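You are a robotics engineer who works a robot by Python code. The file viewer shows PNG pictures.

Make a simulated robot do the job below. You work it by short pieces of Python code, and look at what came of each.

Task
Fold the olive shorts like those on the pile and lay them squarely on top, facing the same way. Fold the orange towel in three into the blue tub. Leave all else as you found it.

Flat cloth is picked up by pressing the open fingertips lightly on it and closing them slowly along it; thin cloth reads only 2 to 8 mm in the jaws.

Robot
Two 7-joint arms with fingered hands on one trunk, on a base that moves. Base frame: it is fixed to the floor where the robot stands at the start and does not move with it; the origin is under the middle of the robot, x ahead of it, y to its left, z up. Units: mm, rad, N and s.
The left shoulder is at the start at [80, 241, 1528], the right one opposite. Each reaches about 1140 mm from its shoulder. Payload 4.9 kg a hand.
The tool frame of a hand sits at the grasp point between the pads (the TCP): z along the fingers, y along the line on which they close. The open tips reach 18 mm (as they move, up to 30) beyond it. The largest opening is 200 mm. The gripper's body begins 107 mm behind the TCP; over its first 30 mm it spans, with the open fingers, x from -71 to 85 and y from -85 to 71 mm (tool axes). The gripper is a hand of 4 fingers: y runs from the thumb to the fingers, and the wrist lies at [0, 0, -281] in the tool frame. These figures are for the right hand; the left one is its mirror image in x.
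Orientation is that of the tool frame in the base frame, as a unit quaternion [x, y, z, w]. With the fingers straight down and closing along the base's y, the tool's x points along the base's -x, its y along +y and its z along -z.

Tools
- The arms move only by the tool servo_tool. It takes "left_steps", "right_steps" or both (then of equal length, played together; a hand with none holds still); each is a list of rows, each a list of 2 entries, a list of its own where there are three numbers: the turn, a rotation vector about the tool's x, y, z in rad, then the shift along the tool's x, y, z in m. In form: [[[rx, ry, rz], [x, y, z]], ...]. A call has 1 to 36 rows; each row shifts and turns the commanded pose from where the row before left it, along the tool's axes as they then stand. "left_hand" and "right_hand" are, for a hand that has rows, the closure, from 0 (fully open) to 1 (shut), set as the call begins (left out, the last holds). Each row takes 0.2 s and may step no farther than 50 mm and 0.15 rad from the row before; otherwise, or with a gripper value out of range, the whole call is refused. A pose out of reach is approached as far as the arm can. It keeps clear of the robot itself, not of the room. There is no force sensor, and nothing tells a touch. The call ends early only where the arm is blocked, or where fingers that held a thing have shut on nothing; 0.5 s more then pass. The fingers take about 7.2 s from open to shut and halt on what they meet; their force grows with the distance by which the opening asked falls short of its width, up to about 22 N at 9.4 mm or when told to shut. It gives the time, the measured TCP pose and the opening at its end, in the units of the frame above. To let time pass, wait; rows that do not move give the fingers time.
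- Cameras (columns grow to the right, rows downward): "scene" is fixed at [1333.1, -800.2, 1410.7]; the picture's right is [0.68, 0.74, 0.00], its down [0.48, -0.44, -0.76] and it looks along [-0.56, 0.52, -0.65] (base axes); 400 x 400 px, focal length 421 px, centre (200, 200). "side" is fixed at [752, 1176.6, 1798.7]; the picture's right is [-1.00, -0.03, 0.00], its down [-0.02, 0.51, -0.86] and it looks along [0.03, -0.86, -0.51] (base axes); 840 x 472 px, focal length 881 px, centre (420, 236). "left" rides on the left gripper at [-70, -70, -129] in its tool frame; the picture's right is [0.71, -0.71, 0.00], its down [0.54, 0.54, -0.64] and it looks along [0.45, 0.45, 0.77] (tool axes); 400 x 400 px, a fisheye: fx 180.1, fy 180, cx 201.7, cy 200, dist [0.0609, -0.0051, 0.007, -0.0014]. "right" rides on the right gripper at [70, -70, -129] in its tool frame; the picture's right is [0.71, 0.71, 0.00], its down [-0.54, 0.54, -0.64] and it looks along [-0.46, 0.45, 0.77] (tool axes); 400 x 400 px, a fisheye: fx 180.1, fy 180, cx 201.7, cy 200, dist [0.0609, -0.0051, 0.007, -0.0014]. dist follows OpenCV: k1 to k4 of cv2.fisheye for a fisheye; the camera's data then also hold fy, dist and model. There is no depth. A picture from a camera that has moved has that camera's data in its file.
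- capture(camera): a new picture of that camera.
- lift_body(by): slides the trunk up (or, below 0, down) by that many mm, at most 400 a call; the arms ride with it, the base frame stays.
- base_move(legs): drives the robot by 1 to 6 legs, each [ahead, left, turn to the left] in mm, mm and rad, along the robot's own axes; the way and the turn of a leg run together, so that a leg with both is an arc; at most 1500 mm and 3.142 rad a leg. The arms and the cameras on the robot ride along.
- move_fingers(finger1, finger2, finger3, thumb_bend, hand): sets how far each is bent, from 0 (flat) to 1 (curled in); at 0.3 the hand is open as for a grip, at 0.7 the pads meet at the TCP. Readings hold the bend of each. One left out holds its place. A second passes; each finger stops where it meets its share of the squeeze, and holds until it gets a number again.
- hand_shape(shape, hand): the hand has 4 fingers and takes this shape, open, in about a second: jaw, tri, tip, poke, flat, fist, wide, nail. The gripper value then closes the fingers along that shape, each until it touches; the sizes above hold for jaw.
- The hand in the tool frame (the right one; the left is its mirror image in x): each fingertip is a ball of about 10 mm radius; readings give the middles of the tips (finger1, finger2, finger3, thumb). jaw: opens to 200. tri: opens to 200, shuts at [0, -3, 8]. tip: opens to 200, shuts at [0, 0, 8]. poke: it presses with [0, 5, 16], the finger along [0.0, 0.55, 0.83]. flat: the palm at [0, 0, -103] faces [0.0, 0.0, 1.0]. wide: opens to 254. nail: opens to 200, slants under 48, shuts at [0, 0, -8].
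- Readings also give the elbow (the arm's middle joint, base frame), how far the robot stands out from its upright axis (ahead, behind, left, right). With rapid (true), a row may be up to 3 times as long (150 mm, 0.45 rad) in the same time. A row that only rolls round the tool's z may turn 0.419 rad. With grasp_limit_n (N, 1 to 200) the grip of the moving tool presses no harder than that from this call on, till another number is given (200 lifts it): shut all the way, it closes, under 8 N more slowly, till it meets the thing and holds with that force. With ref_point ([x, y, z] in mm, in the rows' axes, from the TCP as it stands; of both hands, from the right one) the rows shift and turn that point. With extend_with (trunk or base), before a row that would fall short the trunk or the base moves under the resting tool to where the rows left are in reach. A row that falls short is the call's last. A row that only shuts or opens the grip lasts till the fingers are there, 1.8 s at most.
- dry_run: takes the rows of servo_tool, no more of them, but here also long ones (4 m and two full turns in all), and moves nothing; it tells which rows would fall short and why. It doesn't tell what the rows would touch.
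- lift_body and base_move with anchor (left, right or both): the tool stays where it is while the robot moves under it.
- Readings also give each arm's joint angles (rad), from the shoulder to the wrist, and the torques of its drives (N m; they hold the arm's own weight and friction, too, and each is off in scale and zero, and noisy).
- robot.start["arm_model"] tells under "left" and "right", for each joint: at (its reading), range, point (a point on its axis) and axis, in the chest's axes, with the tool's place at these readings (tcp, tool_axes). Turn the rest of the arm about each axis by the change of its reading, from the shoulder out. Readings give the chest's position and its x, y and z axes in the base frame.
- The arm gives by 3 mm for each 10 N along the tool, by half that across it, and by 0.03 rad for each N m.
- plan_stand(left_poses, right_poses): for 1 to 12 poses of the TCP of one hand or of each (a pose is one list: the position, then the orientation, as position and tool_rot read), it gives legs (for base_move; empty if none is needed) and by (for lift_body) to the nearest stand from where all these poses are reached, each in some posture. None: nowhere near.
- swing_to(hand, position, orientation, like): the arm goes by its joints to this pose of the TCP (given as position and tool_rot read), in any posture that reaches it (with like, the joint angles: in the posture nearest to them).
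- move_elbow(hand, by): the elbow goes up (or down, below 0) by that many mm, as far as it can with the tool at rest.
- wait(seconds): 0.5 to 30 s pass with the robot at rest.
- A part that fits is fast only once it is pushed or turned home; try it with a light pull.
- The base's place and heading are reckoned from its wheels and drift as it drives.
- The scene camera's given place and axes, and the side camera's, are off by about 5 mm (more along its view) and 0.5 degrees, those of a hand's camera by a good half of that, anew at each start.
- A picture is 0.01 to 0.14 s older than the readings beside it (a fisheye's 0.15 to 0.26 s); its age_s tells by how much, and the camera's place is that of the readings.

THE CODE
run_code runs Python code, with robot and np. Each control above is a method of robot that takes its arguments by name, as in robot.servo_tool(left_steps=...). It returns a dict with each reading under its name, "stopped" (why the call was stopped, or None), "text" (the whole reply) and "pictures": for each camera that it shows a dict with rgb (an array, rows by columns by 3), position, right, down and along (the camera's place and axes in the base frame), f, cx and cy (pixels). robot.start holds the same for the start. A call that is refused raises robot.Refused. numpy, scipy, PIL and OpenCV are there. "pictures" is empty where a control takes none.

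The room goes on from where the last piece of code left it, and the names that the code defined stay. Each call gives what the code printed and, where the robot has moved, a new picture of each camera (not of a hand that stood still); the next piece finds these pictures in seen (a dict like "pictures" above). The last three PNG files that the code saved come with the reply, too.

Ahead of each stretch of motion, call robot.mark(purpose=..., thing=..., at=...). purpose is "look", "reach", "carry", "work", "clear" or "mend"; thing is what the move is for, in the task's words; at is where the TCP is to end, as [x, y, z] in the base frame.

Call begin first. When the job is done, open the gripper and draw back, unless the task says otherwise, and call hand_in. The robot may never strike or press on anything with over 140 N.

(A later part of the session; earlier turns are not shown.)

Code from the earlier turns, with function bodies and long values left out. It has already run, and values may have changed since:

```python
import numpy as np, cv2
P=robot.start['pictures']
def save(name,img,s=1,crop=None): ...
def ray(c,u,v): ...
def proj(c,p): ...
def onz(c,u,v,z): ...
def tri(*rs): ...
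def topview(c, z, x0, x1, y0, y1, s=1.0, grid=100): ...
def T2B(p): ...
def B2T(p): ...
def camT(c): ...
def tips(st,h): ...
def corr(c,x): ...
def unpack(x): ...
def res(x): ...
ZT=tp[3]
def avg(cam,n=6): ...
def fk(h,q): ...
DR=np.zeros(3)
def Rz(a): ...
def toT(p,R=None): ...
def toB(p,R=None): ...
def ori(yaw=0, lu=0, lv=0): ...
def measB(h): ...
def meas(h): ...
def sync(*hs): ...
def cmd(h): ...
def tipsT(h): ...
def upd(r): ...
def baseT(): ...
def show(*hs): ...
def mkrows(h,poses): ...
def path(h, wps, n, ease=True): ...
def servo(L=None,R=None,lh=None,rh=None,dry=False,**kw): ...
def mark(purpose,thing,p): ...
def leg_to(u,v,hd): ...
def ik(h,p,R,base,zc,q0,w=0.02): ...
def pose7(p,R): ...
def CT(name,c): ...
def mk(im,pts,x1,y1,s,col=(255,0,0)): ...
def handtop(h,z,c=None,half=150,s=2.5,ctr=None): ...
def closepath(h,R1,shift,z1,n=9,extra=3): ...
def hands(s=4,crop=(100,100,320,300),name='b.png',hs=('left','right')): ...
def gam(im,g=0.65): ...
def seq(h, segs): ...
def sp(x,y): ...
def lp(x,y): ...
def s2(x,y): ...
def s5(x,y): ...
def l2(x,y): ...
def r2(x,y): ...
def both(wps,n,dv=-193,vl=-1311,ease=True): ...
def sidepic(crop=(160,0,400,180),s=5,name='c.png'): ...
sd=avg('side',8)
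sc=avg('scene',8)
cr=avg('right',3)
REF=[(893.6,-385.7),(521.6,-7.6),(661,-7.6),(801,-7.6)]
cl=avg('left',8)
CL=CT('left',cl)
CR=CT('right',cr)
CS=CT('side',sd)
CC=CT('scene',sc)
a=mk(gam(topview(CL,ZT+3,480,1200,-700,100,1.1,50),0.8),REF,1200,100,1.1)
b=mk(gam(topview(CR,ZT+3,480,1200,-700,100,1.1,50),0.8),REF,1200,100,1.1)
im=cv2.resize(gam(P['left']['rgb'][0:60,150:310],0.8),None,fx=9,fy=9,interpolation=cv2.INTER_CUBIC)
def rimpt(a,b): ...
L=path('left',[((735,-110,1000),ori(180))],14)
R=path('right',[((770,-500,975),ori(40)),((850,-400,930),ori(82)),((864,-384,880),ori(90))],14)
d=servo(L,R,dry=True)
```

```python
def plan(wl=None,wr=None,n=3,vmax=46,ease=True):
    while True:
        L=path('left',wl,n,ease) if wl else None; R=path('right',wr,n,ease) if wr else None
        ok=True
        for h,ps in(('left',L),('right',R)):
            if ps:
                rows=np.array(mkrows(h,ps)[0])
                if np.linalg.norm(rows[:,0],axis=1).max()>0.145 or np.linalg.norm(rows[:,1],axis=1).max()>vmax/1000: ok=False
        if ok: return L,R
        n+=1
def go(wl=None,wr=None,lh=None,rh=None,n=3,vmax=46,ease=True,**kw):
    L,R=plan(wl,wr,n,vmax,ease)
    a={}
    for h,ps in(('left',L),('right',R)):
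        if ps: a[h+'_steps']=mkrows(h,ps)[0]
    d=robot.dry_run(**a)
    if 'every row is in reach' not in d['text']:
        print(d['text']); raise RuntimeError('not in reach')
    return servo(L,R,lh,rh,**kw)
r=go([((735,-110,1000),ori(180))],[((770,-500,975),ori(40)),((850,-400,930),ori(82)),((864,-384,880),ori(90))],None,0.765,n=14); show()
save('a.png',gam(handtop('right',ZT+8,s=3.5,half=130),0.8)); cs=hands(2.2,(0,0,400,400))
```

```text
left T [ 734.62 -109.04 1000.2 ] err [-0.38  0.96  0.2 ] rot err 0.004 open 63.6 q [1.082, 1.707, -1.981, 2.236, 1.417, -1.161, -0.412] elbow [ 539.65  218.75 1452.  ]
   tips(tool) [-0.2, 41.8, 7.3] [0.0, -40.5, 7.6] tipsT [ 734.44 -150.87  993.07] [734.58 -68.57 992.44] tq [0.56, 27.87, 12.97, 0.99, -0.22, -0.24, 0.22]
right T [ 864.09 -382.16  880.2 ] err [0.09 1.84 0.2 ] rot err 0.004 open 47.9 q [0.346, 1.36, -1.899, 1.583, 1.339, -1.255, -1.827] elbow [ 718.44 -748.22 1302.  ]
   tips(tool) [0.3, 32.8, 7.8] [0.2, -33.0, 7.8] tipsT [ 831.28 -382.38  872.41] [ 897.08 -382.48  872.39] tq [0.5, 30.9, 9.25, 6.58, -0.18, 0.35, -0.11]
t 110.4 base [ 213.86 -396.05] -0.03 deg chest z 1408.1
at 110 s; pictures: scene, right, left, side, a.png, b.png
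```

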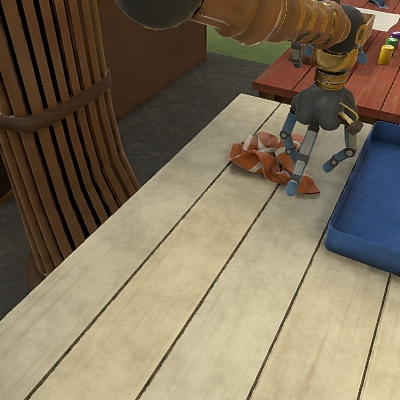

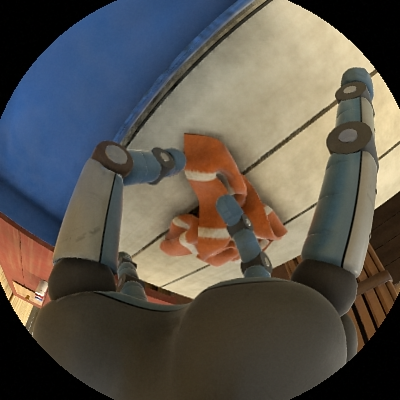

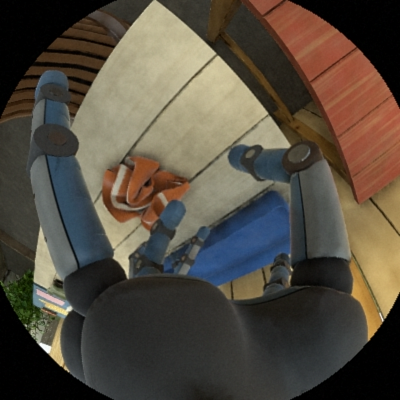

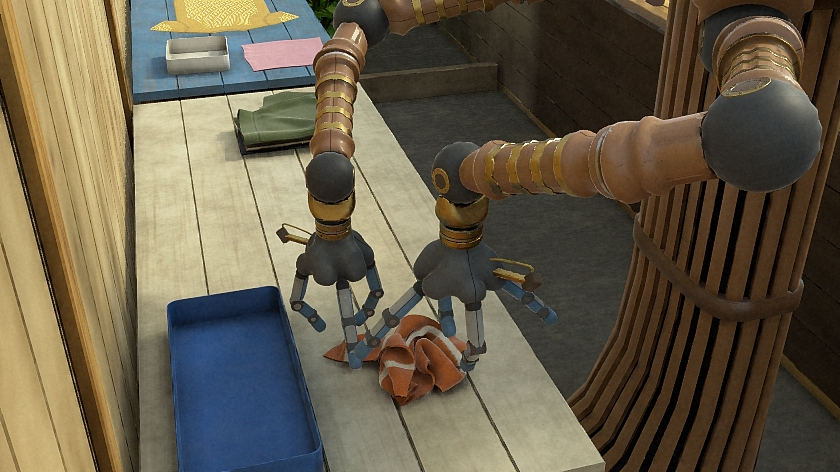

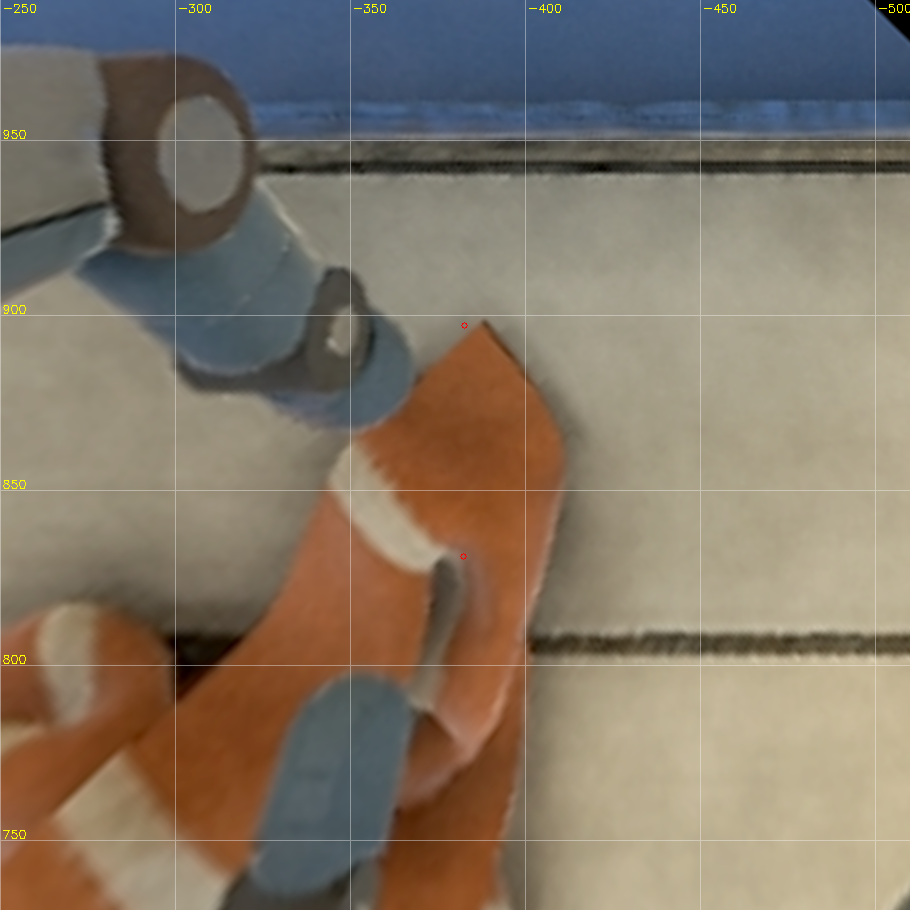

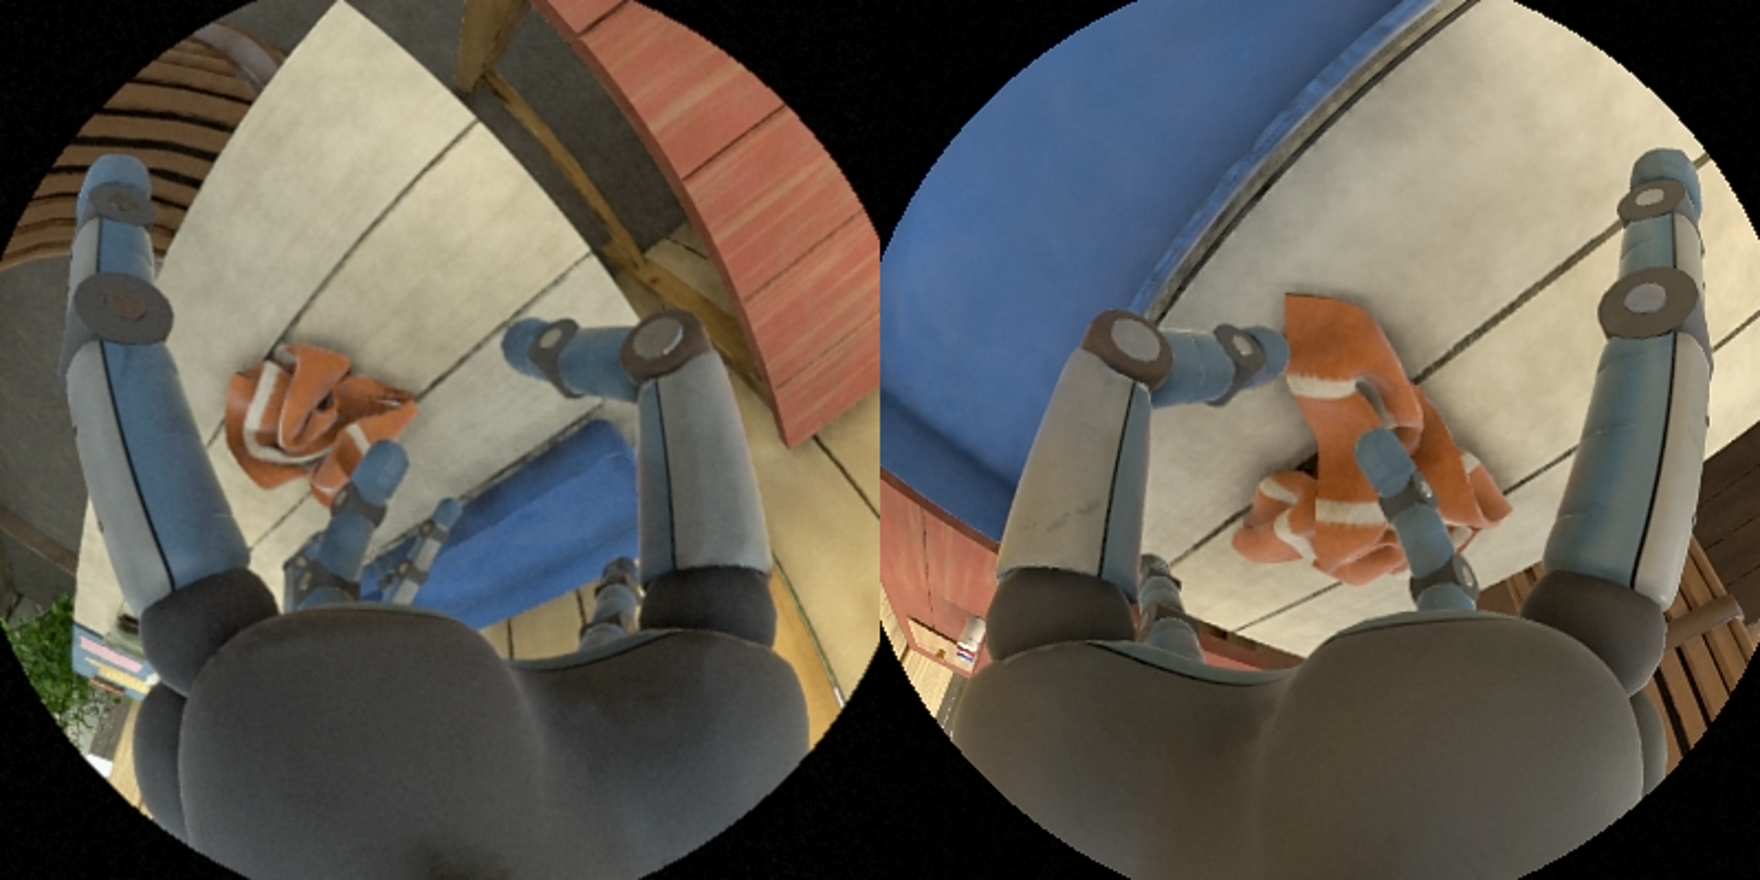

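```python
c=CT('right',cs[1]); p,R=meas('right'); o,d=ray(c,(1133-880)/2.2,345/2.2); o=R.T@(o-p); d=R.T@d
k=o+d*(13-o[0])/d[0]; print('knuckle in tool',k)
if abs(k[1])+15+861<945:
    mark('reach','orange towel',(861,-386,818))
    r=go(None,[((861,-387,818),ori(90))],n=6); show('right')
    r=servo(None,closepath('right',ori(90),(-12,0,0),818,n=8,extra=3),None,1); show('right')
    c=robot.capture(camera='right')['pictures']['right']; save('b.png',gam(c['rgb'][80:320,80:340],0.8),4)
```

```text
knuckle in tool [ 13.   -74.22 -51.74]
at 110 s; pictures: none, as the robot has not moved
```

```python
mark('reach','orange towel',(857,-387,818))
r=go(None,[((857,-387,850),ori(90)),((857,-387,819),ori(90))],None,0.79,n=6); show('right')
r=servo(None,closepath('right',ori(90),(-6,0,0),818.5,n=7,extra=3),None,1); show('right')
c=robot.capture(camera='right')['pictures']['right']; save('b.png',gam(c['rgb'][80:320,80:340],0.8),4)
```

```text
right T [ 857.71 -385.06  820.5 ] err [0.71 1.94 1.5 ] rot err 0.005 open 43.3 q [0.33, 1.286, -1.951, 1.515, 1.281, -1.192, -1.841] elbow [ 710.74 -739.46 1268.  ]
   tips(tool) [0.0, 29.6, 7.1] [-0.3, -29.8, 8.7] tipsT [ 828.12 -384.99  813.33] [ 887.53 -384.88  811.87] tq [0.82, 27.87, 7.46, 6.72, -0.21, 0.44, -0.25]
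t 112.1 base [ 213.86 -396.05] -0.03 deg chest z 1408.3
right T [ 852.77 -384.74  821.8 ] err [1.77 2.26 3.3 ] rot err 0.005 open 0.0 q [0.335, 1.286, -1.953, 1.532, 1.272, -1.194, -1.827] elbow [ 711.08 -741.67 1268.  ]
   tips(tool) [0.1, 12.3, 9.0] [0.0, -8.1, 8.7] tipsT [ 840.49 -384.83  812.77] [ 860.89 -384.8   813.12] tq [0.41, 25.8, 5.67, 8.08, 0.13, 0.17, -0.11]
t 116.1 base [ 213.86 -396.05] -0.03 deg chest z 1408.2
at 116 s; pictures: scene, right, side, b.png
```

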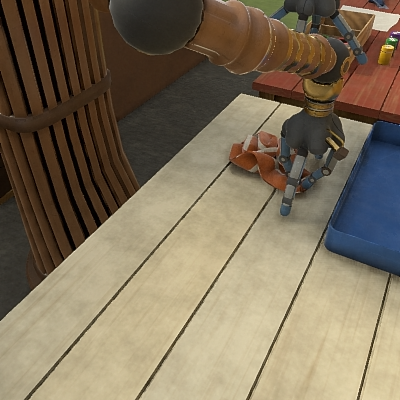

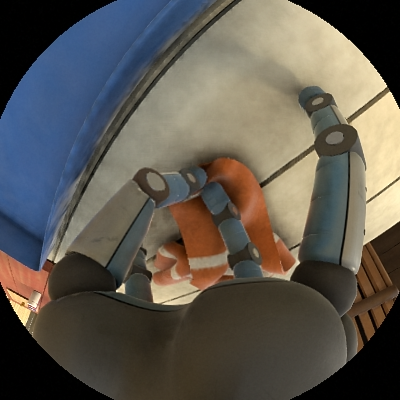

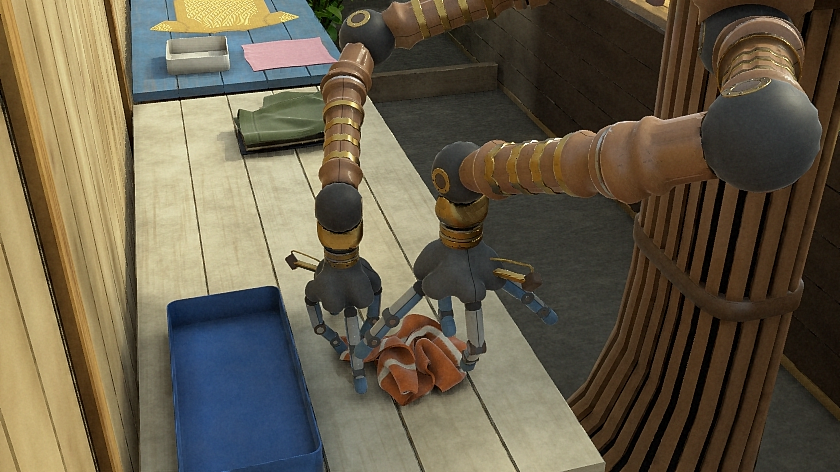

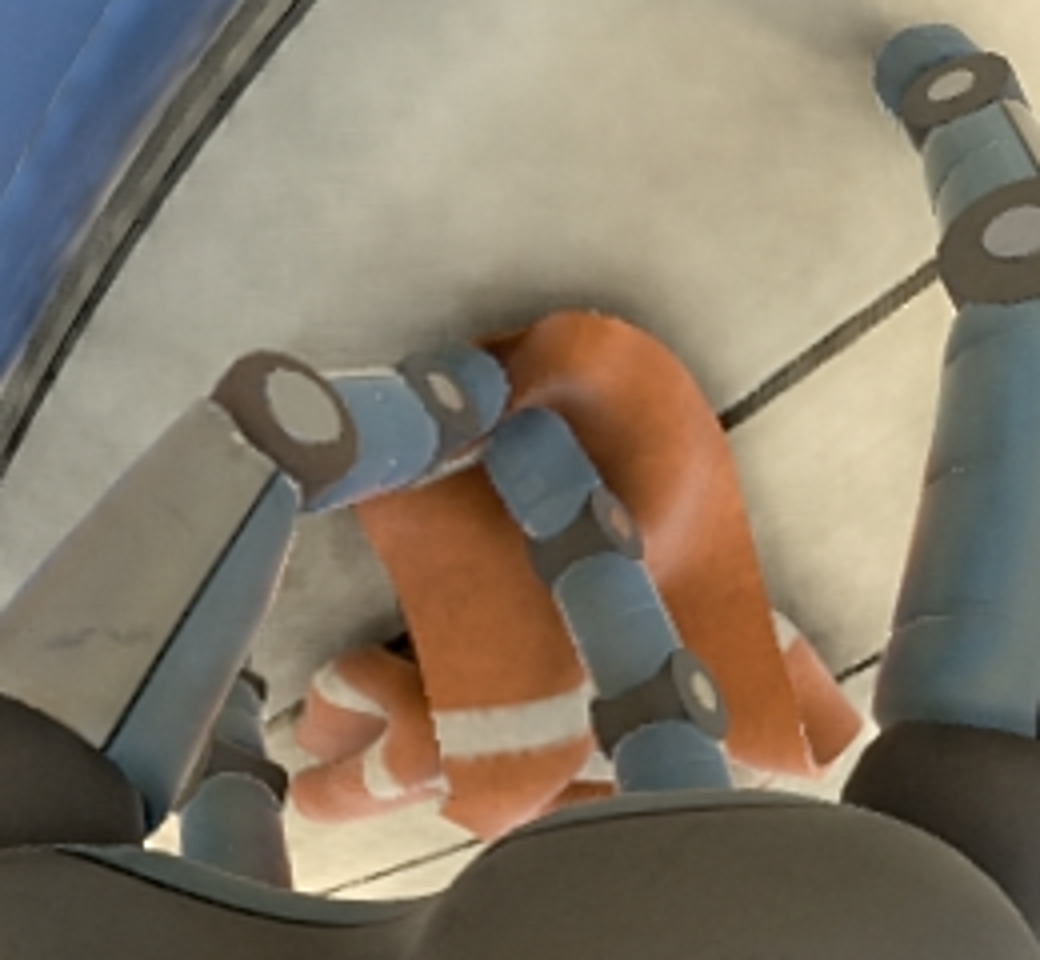

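```python
mark('work','orange towel',(815,-560,1010))
r=go(None,[((848,-395,890),ori(85)),((830,-470,970),ori(62)),((815,-560,1010),ori(42))],n=12); show('right')
def three(cropS=(280,180,520,430),cropC=(140,40,360,240)):
    s=avg('side',3); c=avg('scene',3); l=avg('left',2); rr=avg('right',2)
    save('a.png',gam(s['rgb'],0.8),5,cropS); save('b.png',gam(c['rgb'],0.8),6,cropC); save('c.png',gam(np.hstack([l['rgb'],rr['rgb']]),0.8),2.2)
    return CT('side',s),CT('scene',c),CT('left',l),CT('right',rr)
CS,CC,CL,CR=three()
```

```text
right T [ 814.49 -558.84 1010.5 ] err [-0.51  1.16  0.5 ] rot err 0.002 open 0.0 q [0.799, 1.499, -1.787, 2.012, 1.407, -1.403, -1.068] elbow [ 636.4  -929.88 1368.  ]
   tips(tool) [2.0, 12.1, 8.7] [0.0, -8.1, 8.7] tipsT [ 804.92 -551.19 1001.78] [ 819.93 -564.85 1001.81] tq [0.18, 25.51, 9.53, 5.28, -0.17, 0.11, -0.22]
t 118.9 base [ 213.86 -396.05] -0.03 deg chest z 1408.3
at 120 s; pictures: scene, right, side, a.png, b.png, c.png
```

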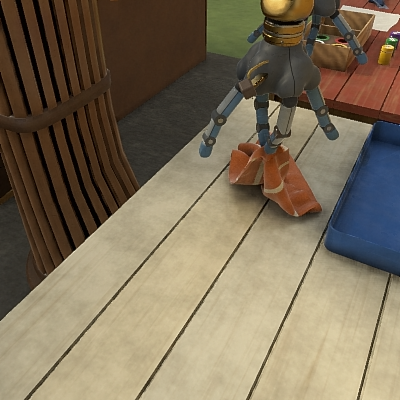

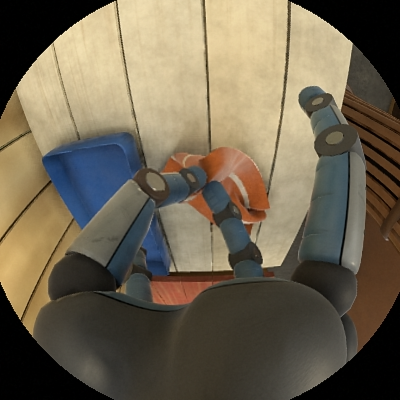

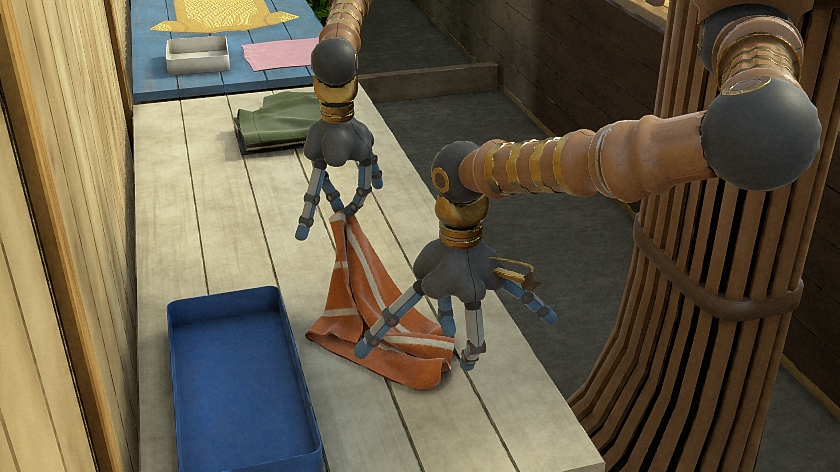

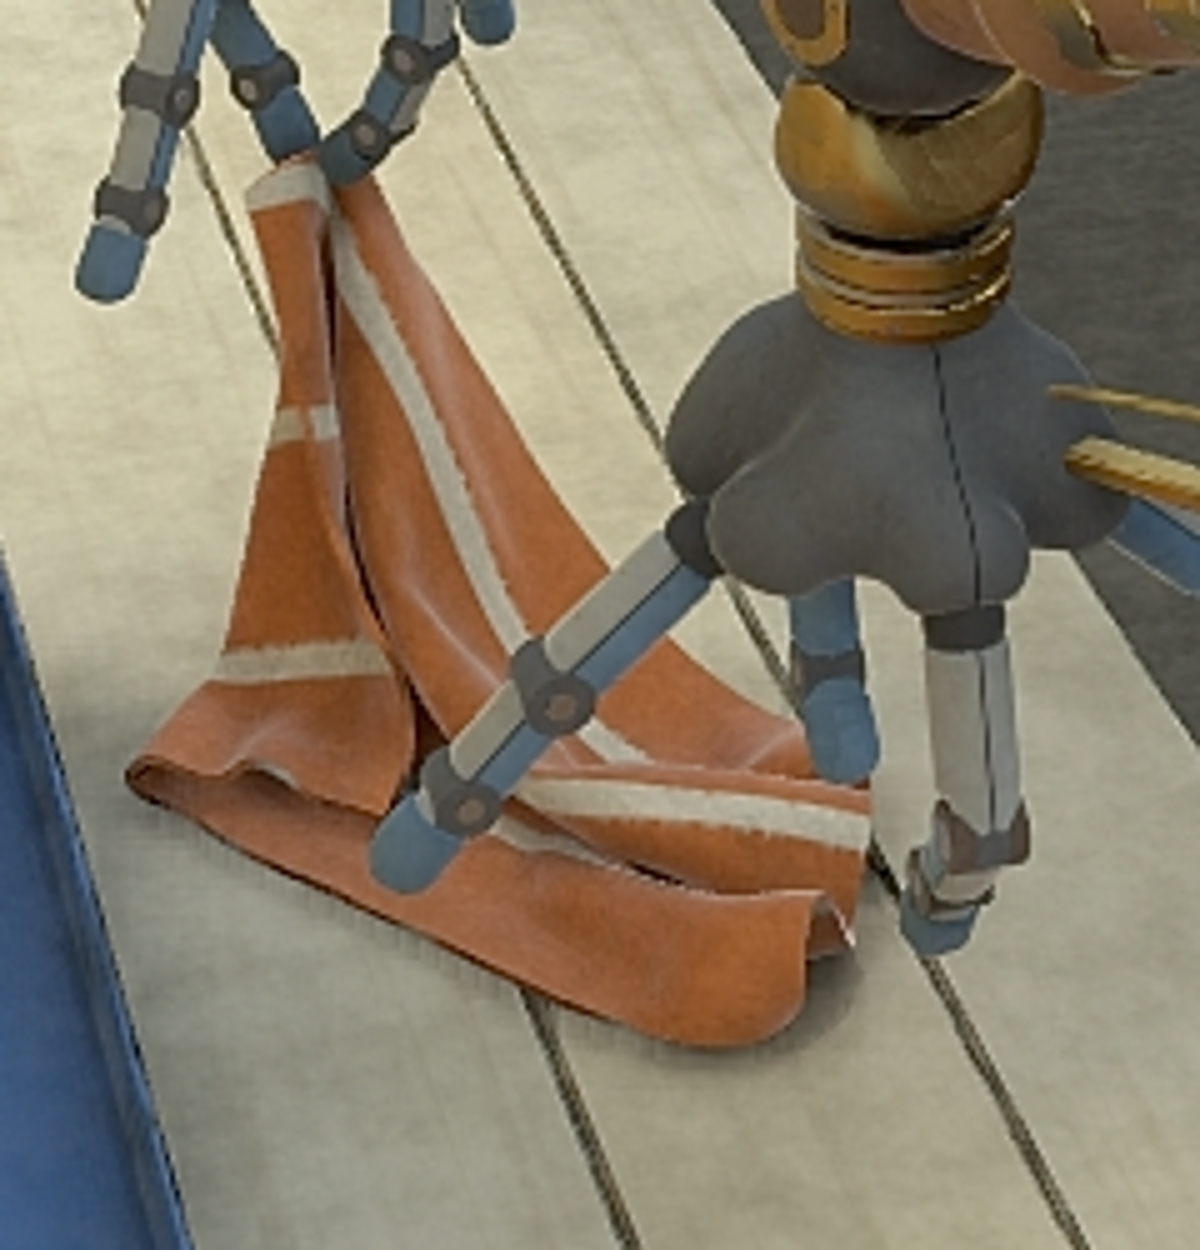

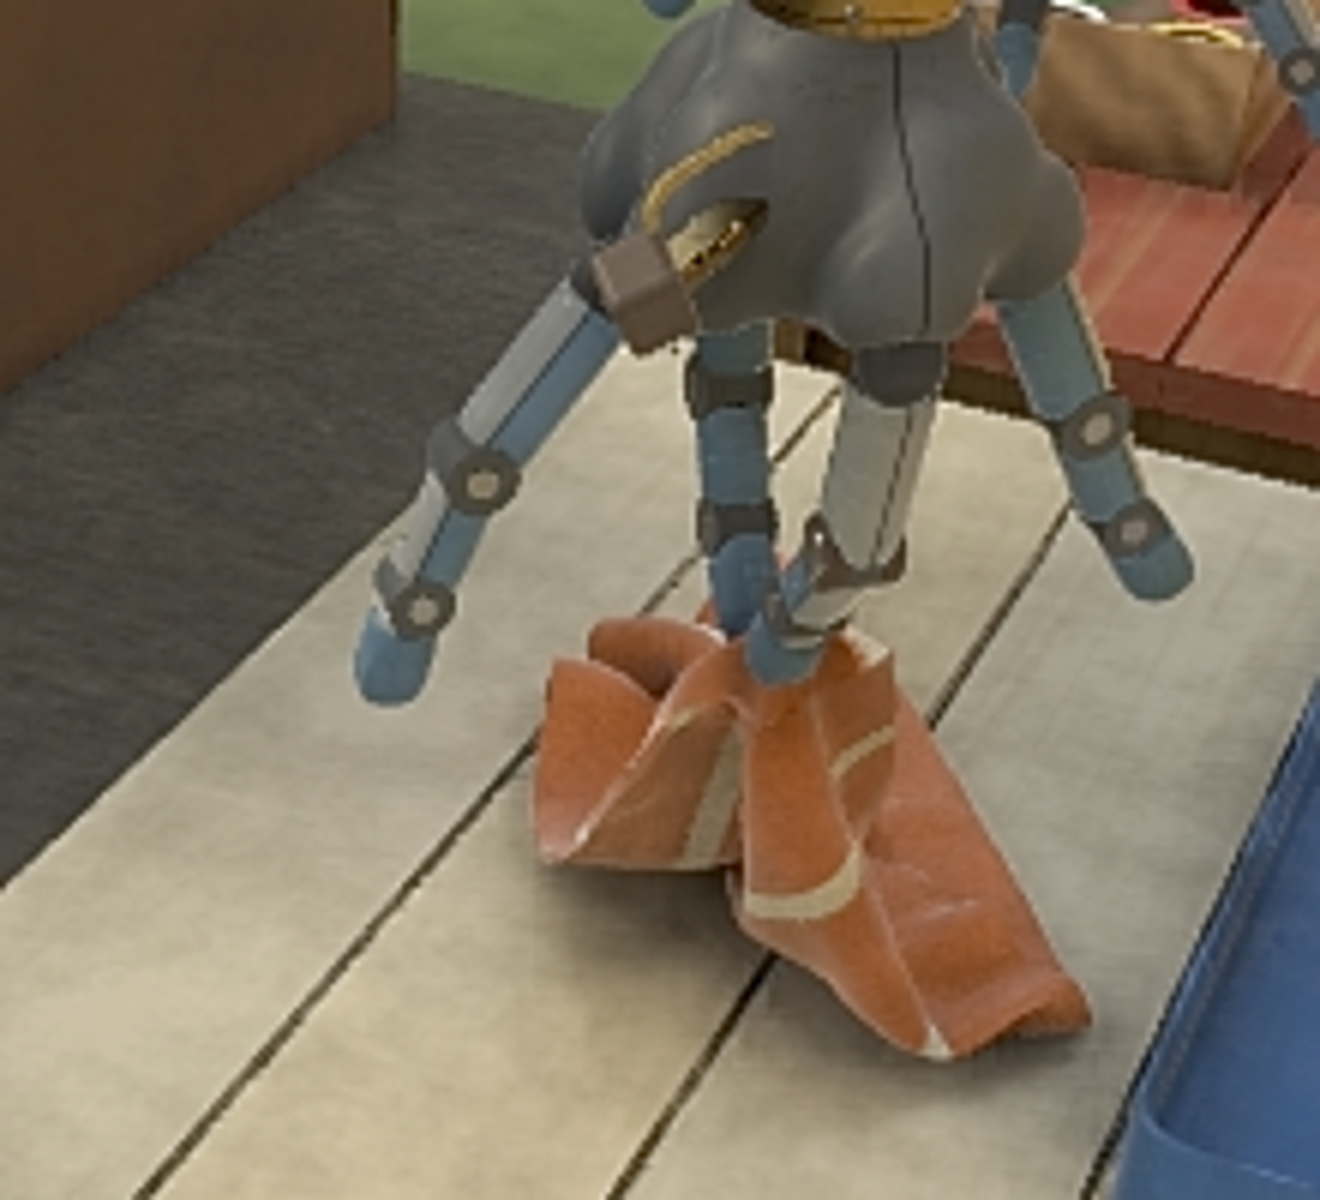

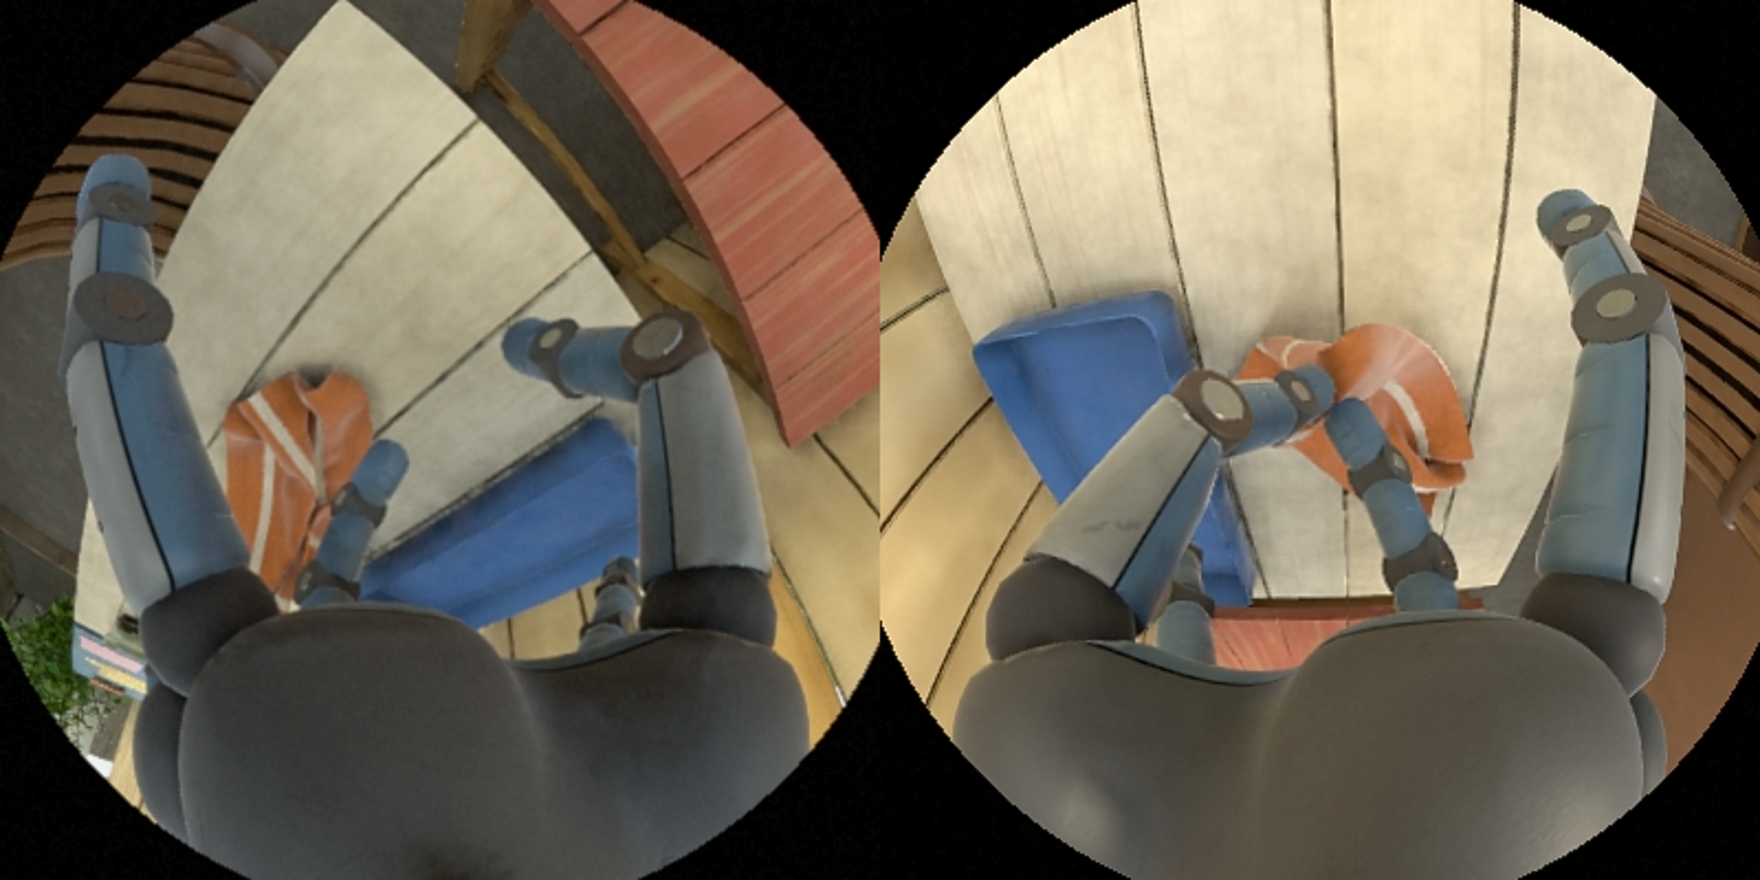

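```python
mark('work','orange towel',(790,-570,1190))
r=go(None,[((790,-570,1190),ori(42,-12,0))],n=9); show('right')
CS,CC,CL,CR=three((270,120,510,420),(130,0,370,250))
```

```text
right T [ 790.51 -568.2  1190.7 ] err [0.51 1.8  0.7 ] rot err 0.007 open 0.0 q [0.913, 1.712, -1.496, 2.265, 1.524, -1.497, -0.934] elbow [ 599.83 -962.31 1475.  ]
   tips(tool) [1.1, 12.8, 9.9] [0.0, -8.1, 8.7] tipsT [ 783.35 -559.44 1179.08] [ 797.56 -574.27 1183.29] tq [0.16, 23.45, 8.7, 0.56, -0.42, 0.37, -0.18]
t 122.0 base [ 213.86 -396.05] -0.03 deg chest z 1408.9
at 125 s; pictures: scene, right, side, a.png, b.png, c.png
```

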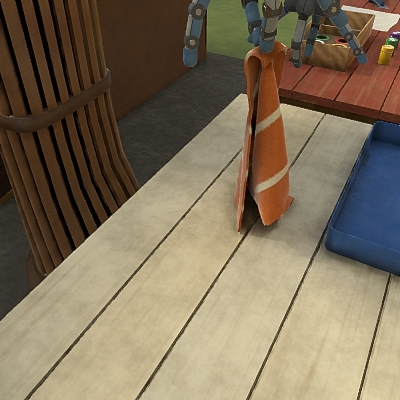

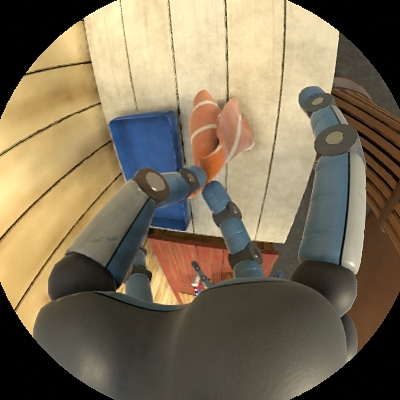

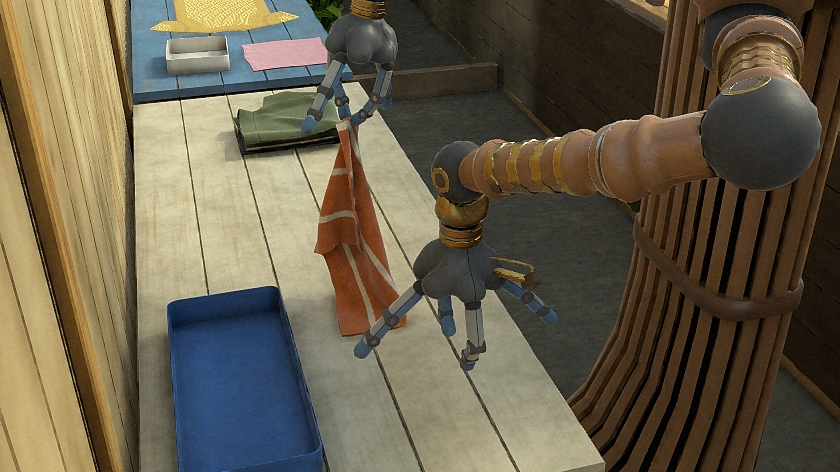

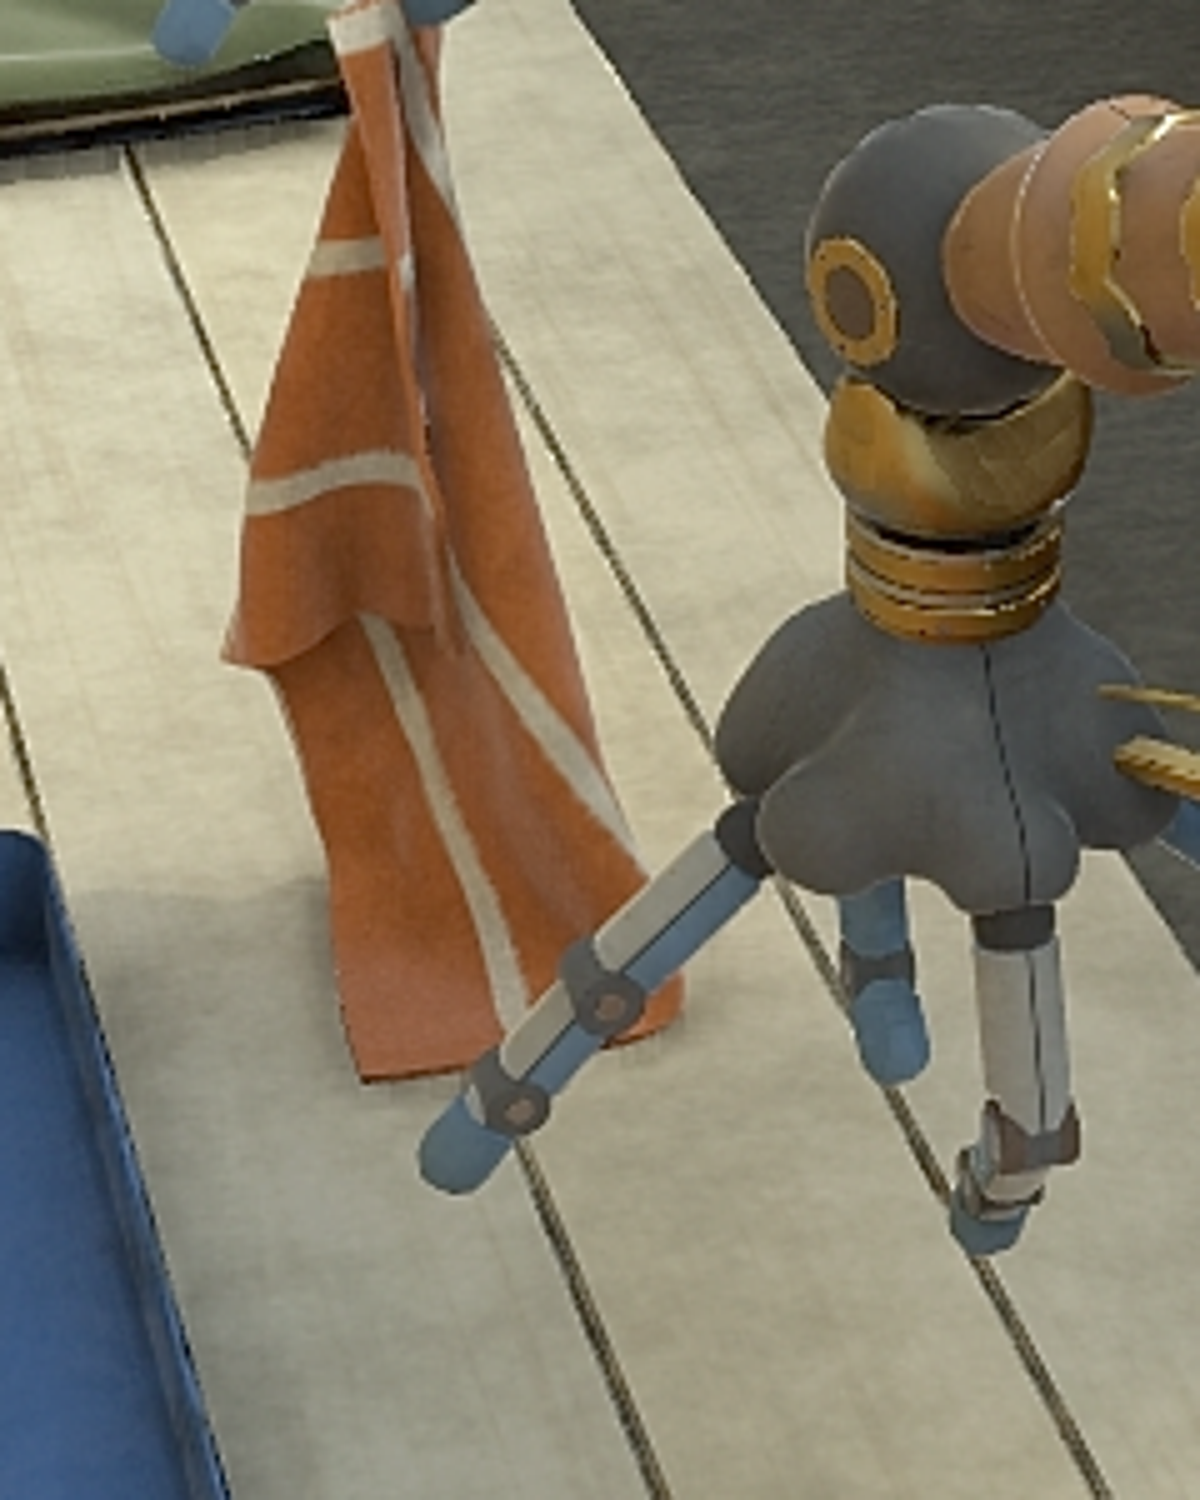

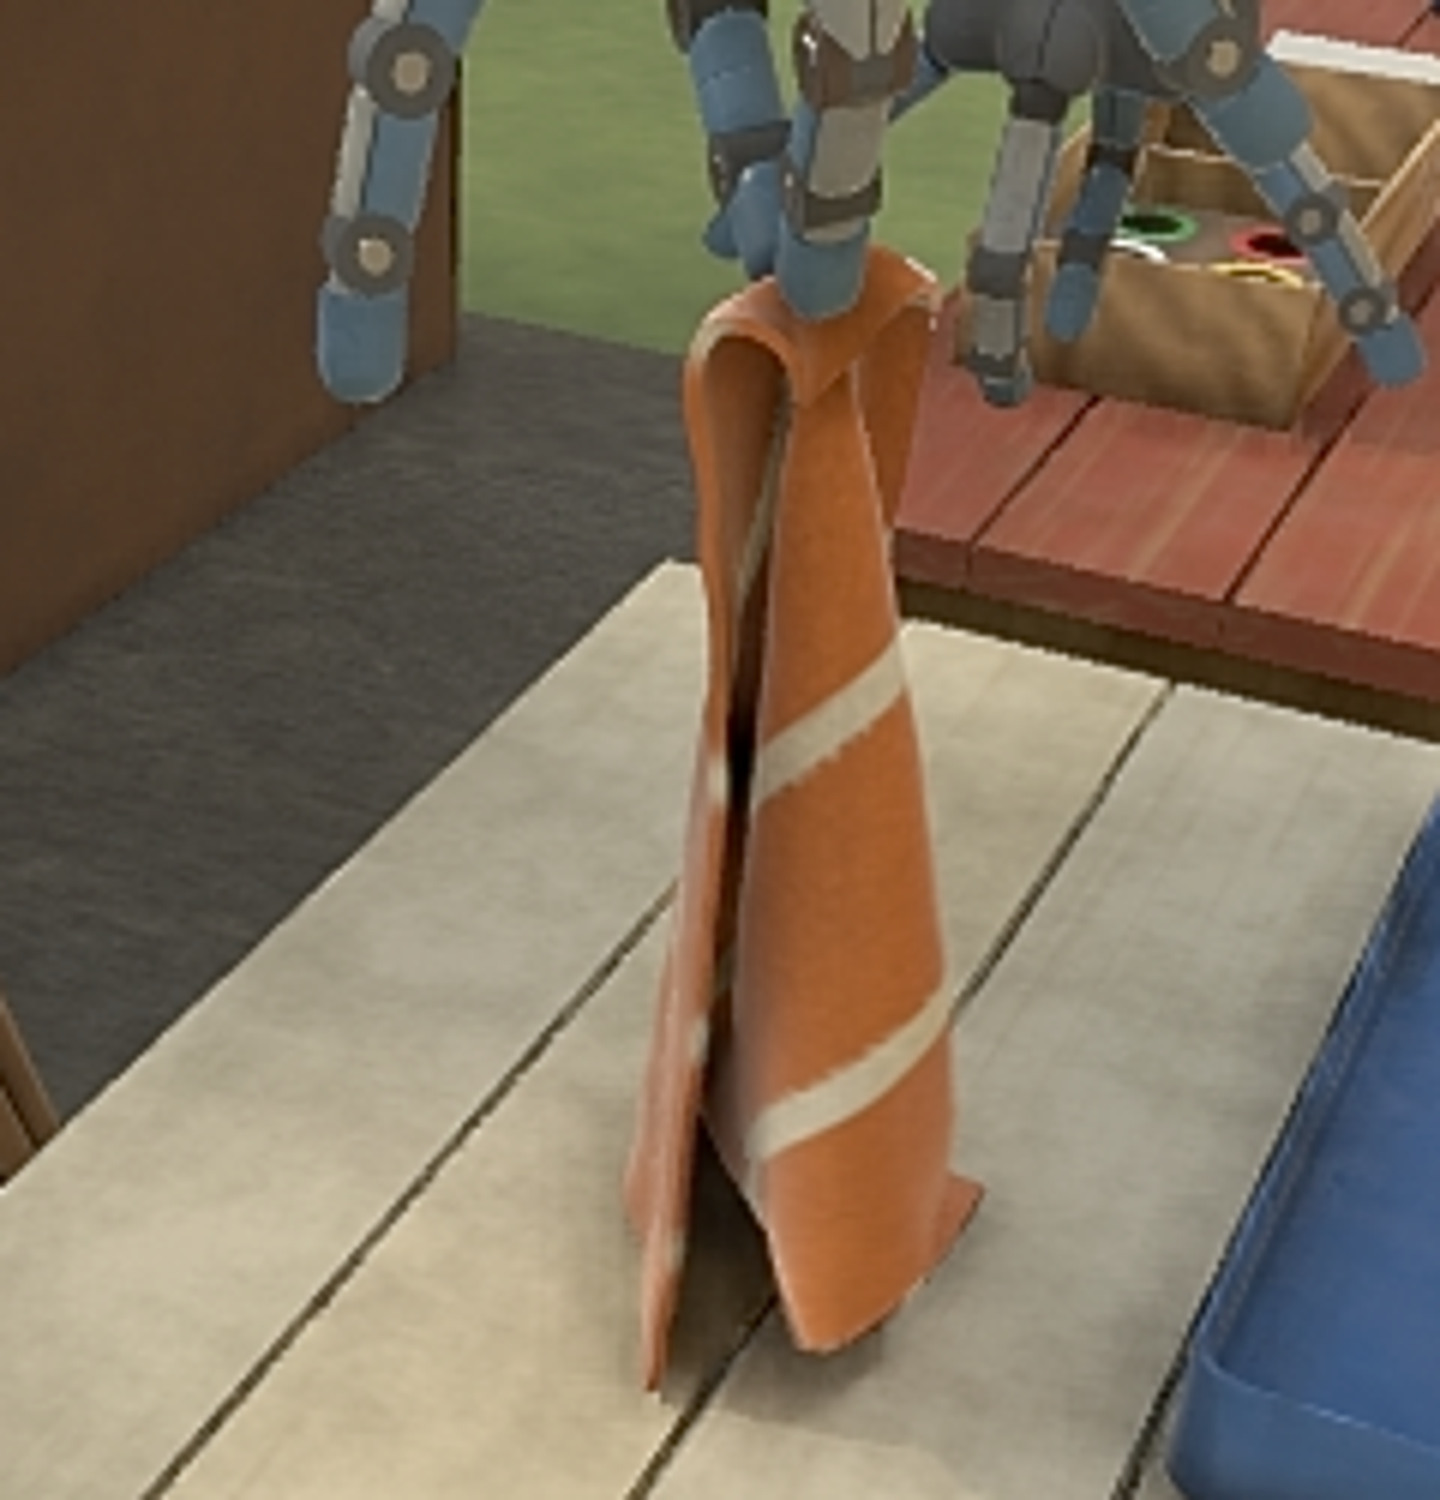

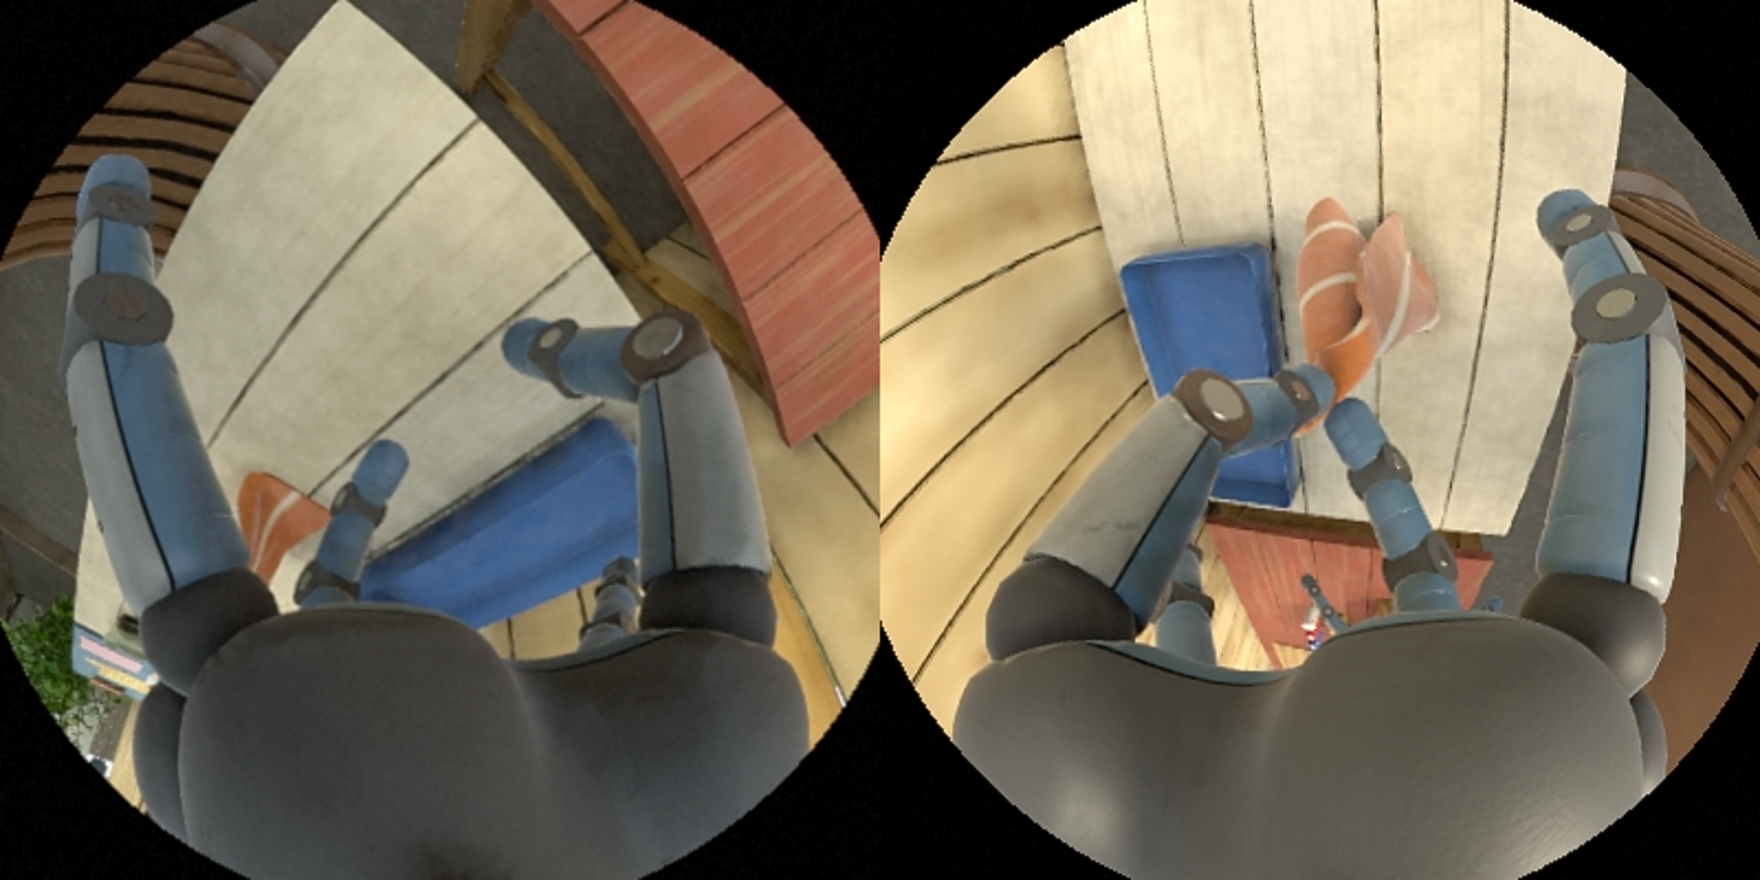

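```python
def sA(x,y): return ray(CS,270+x/5,120+y/5)
def sB(x,y): return ray(CC,130+x/6,y/6)
def rR(x,y): return ray(CR,(x-880)/2.2,y/2.2)
def rL(x,y): return ray(CL,x/2.2,y/2.2)
print('C',tri(sA(362,1080),sB(985,1187),rL(335,515)))
print('D',tri(sB(655,1390),rR(1395,212)))
print('fold low',tri(sA(222,658),sB(815,1350),rR(1330,198)))
print('CD bend',tri(sA(683,1010),rL(245,473)),tri(sA(683,1010),sB(625,1190)))
print('A tip',tri(sB(800,402),rR(1365,330)))
for v in(-480,-510,-540):
    o,d=sA(455,660); p=o+d*(v-o[1])/d[1]; print('B?',p,(proj(CC,p)-[130,0])*6,proj(CR,p)*2.2+[880,0])
s=avg('side',10)
save('a.png',gam(s['rgb'],0.7),11,(305,190,405,290))
save('b.png',gam(avg('right',6)['rgb'],1.0),8,(160,70,280,220))
```

```text
C (array([ 848.92, -433.18,  800.49]), [1.2, 0.5, 1.0])
D (array([ 784.29, -592.99,  799.42]), [1.8, 1.8])
fold low (array([ 853.19, -622.6 ,  874.59]), [9.8, 3.9, 6.8])
CD bend (array([ 719.86, -452.02,  797.8 ]), [2.0, 2.0]) (array([ 716.69, -473.85,  777.33]), [3.5, 3.5])
A tip (array([ 787.99, -582.44, 1145.17]), [10.1, 10.1])
B? [ 797.89 -480.    949.4 ] [856.56 875.53] [1369.8   346.79]
B? [ 791.69 -510.    930.66] [799.5  961.59] [1377.97  312.98]
B? [ 785.49 -540.    911.92] [ 741.66 1048.84] [1385.92  279.71]
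at 125 s; pictures: a.png, b.png
```

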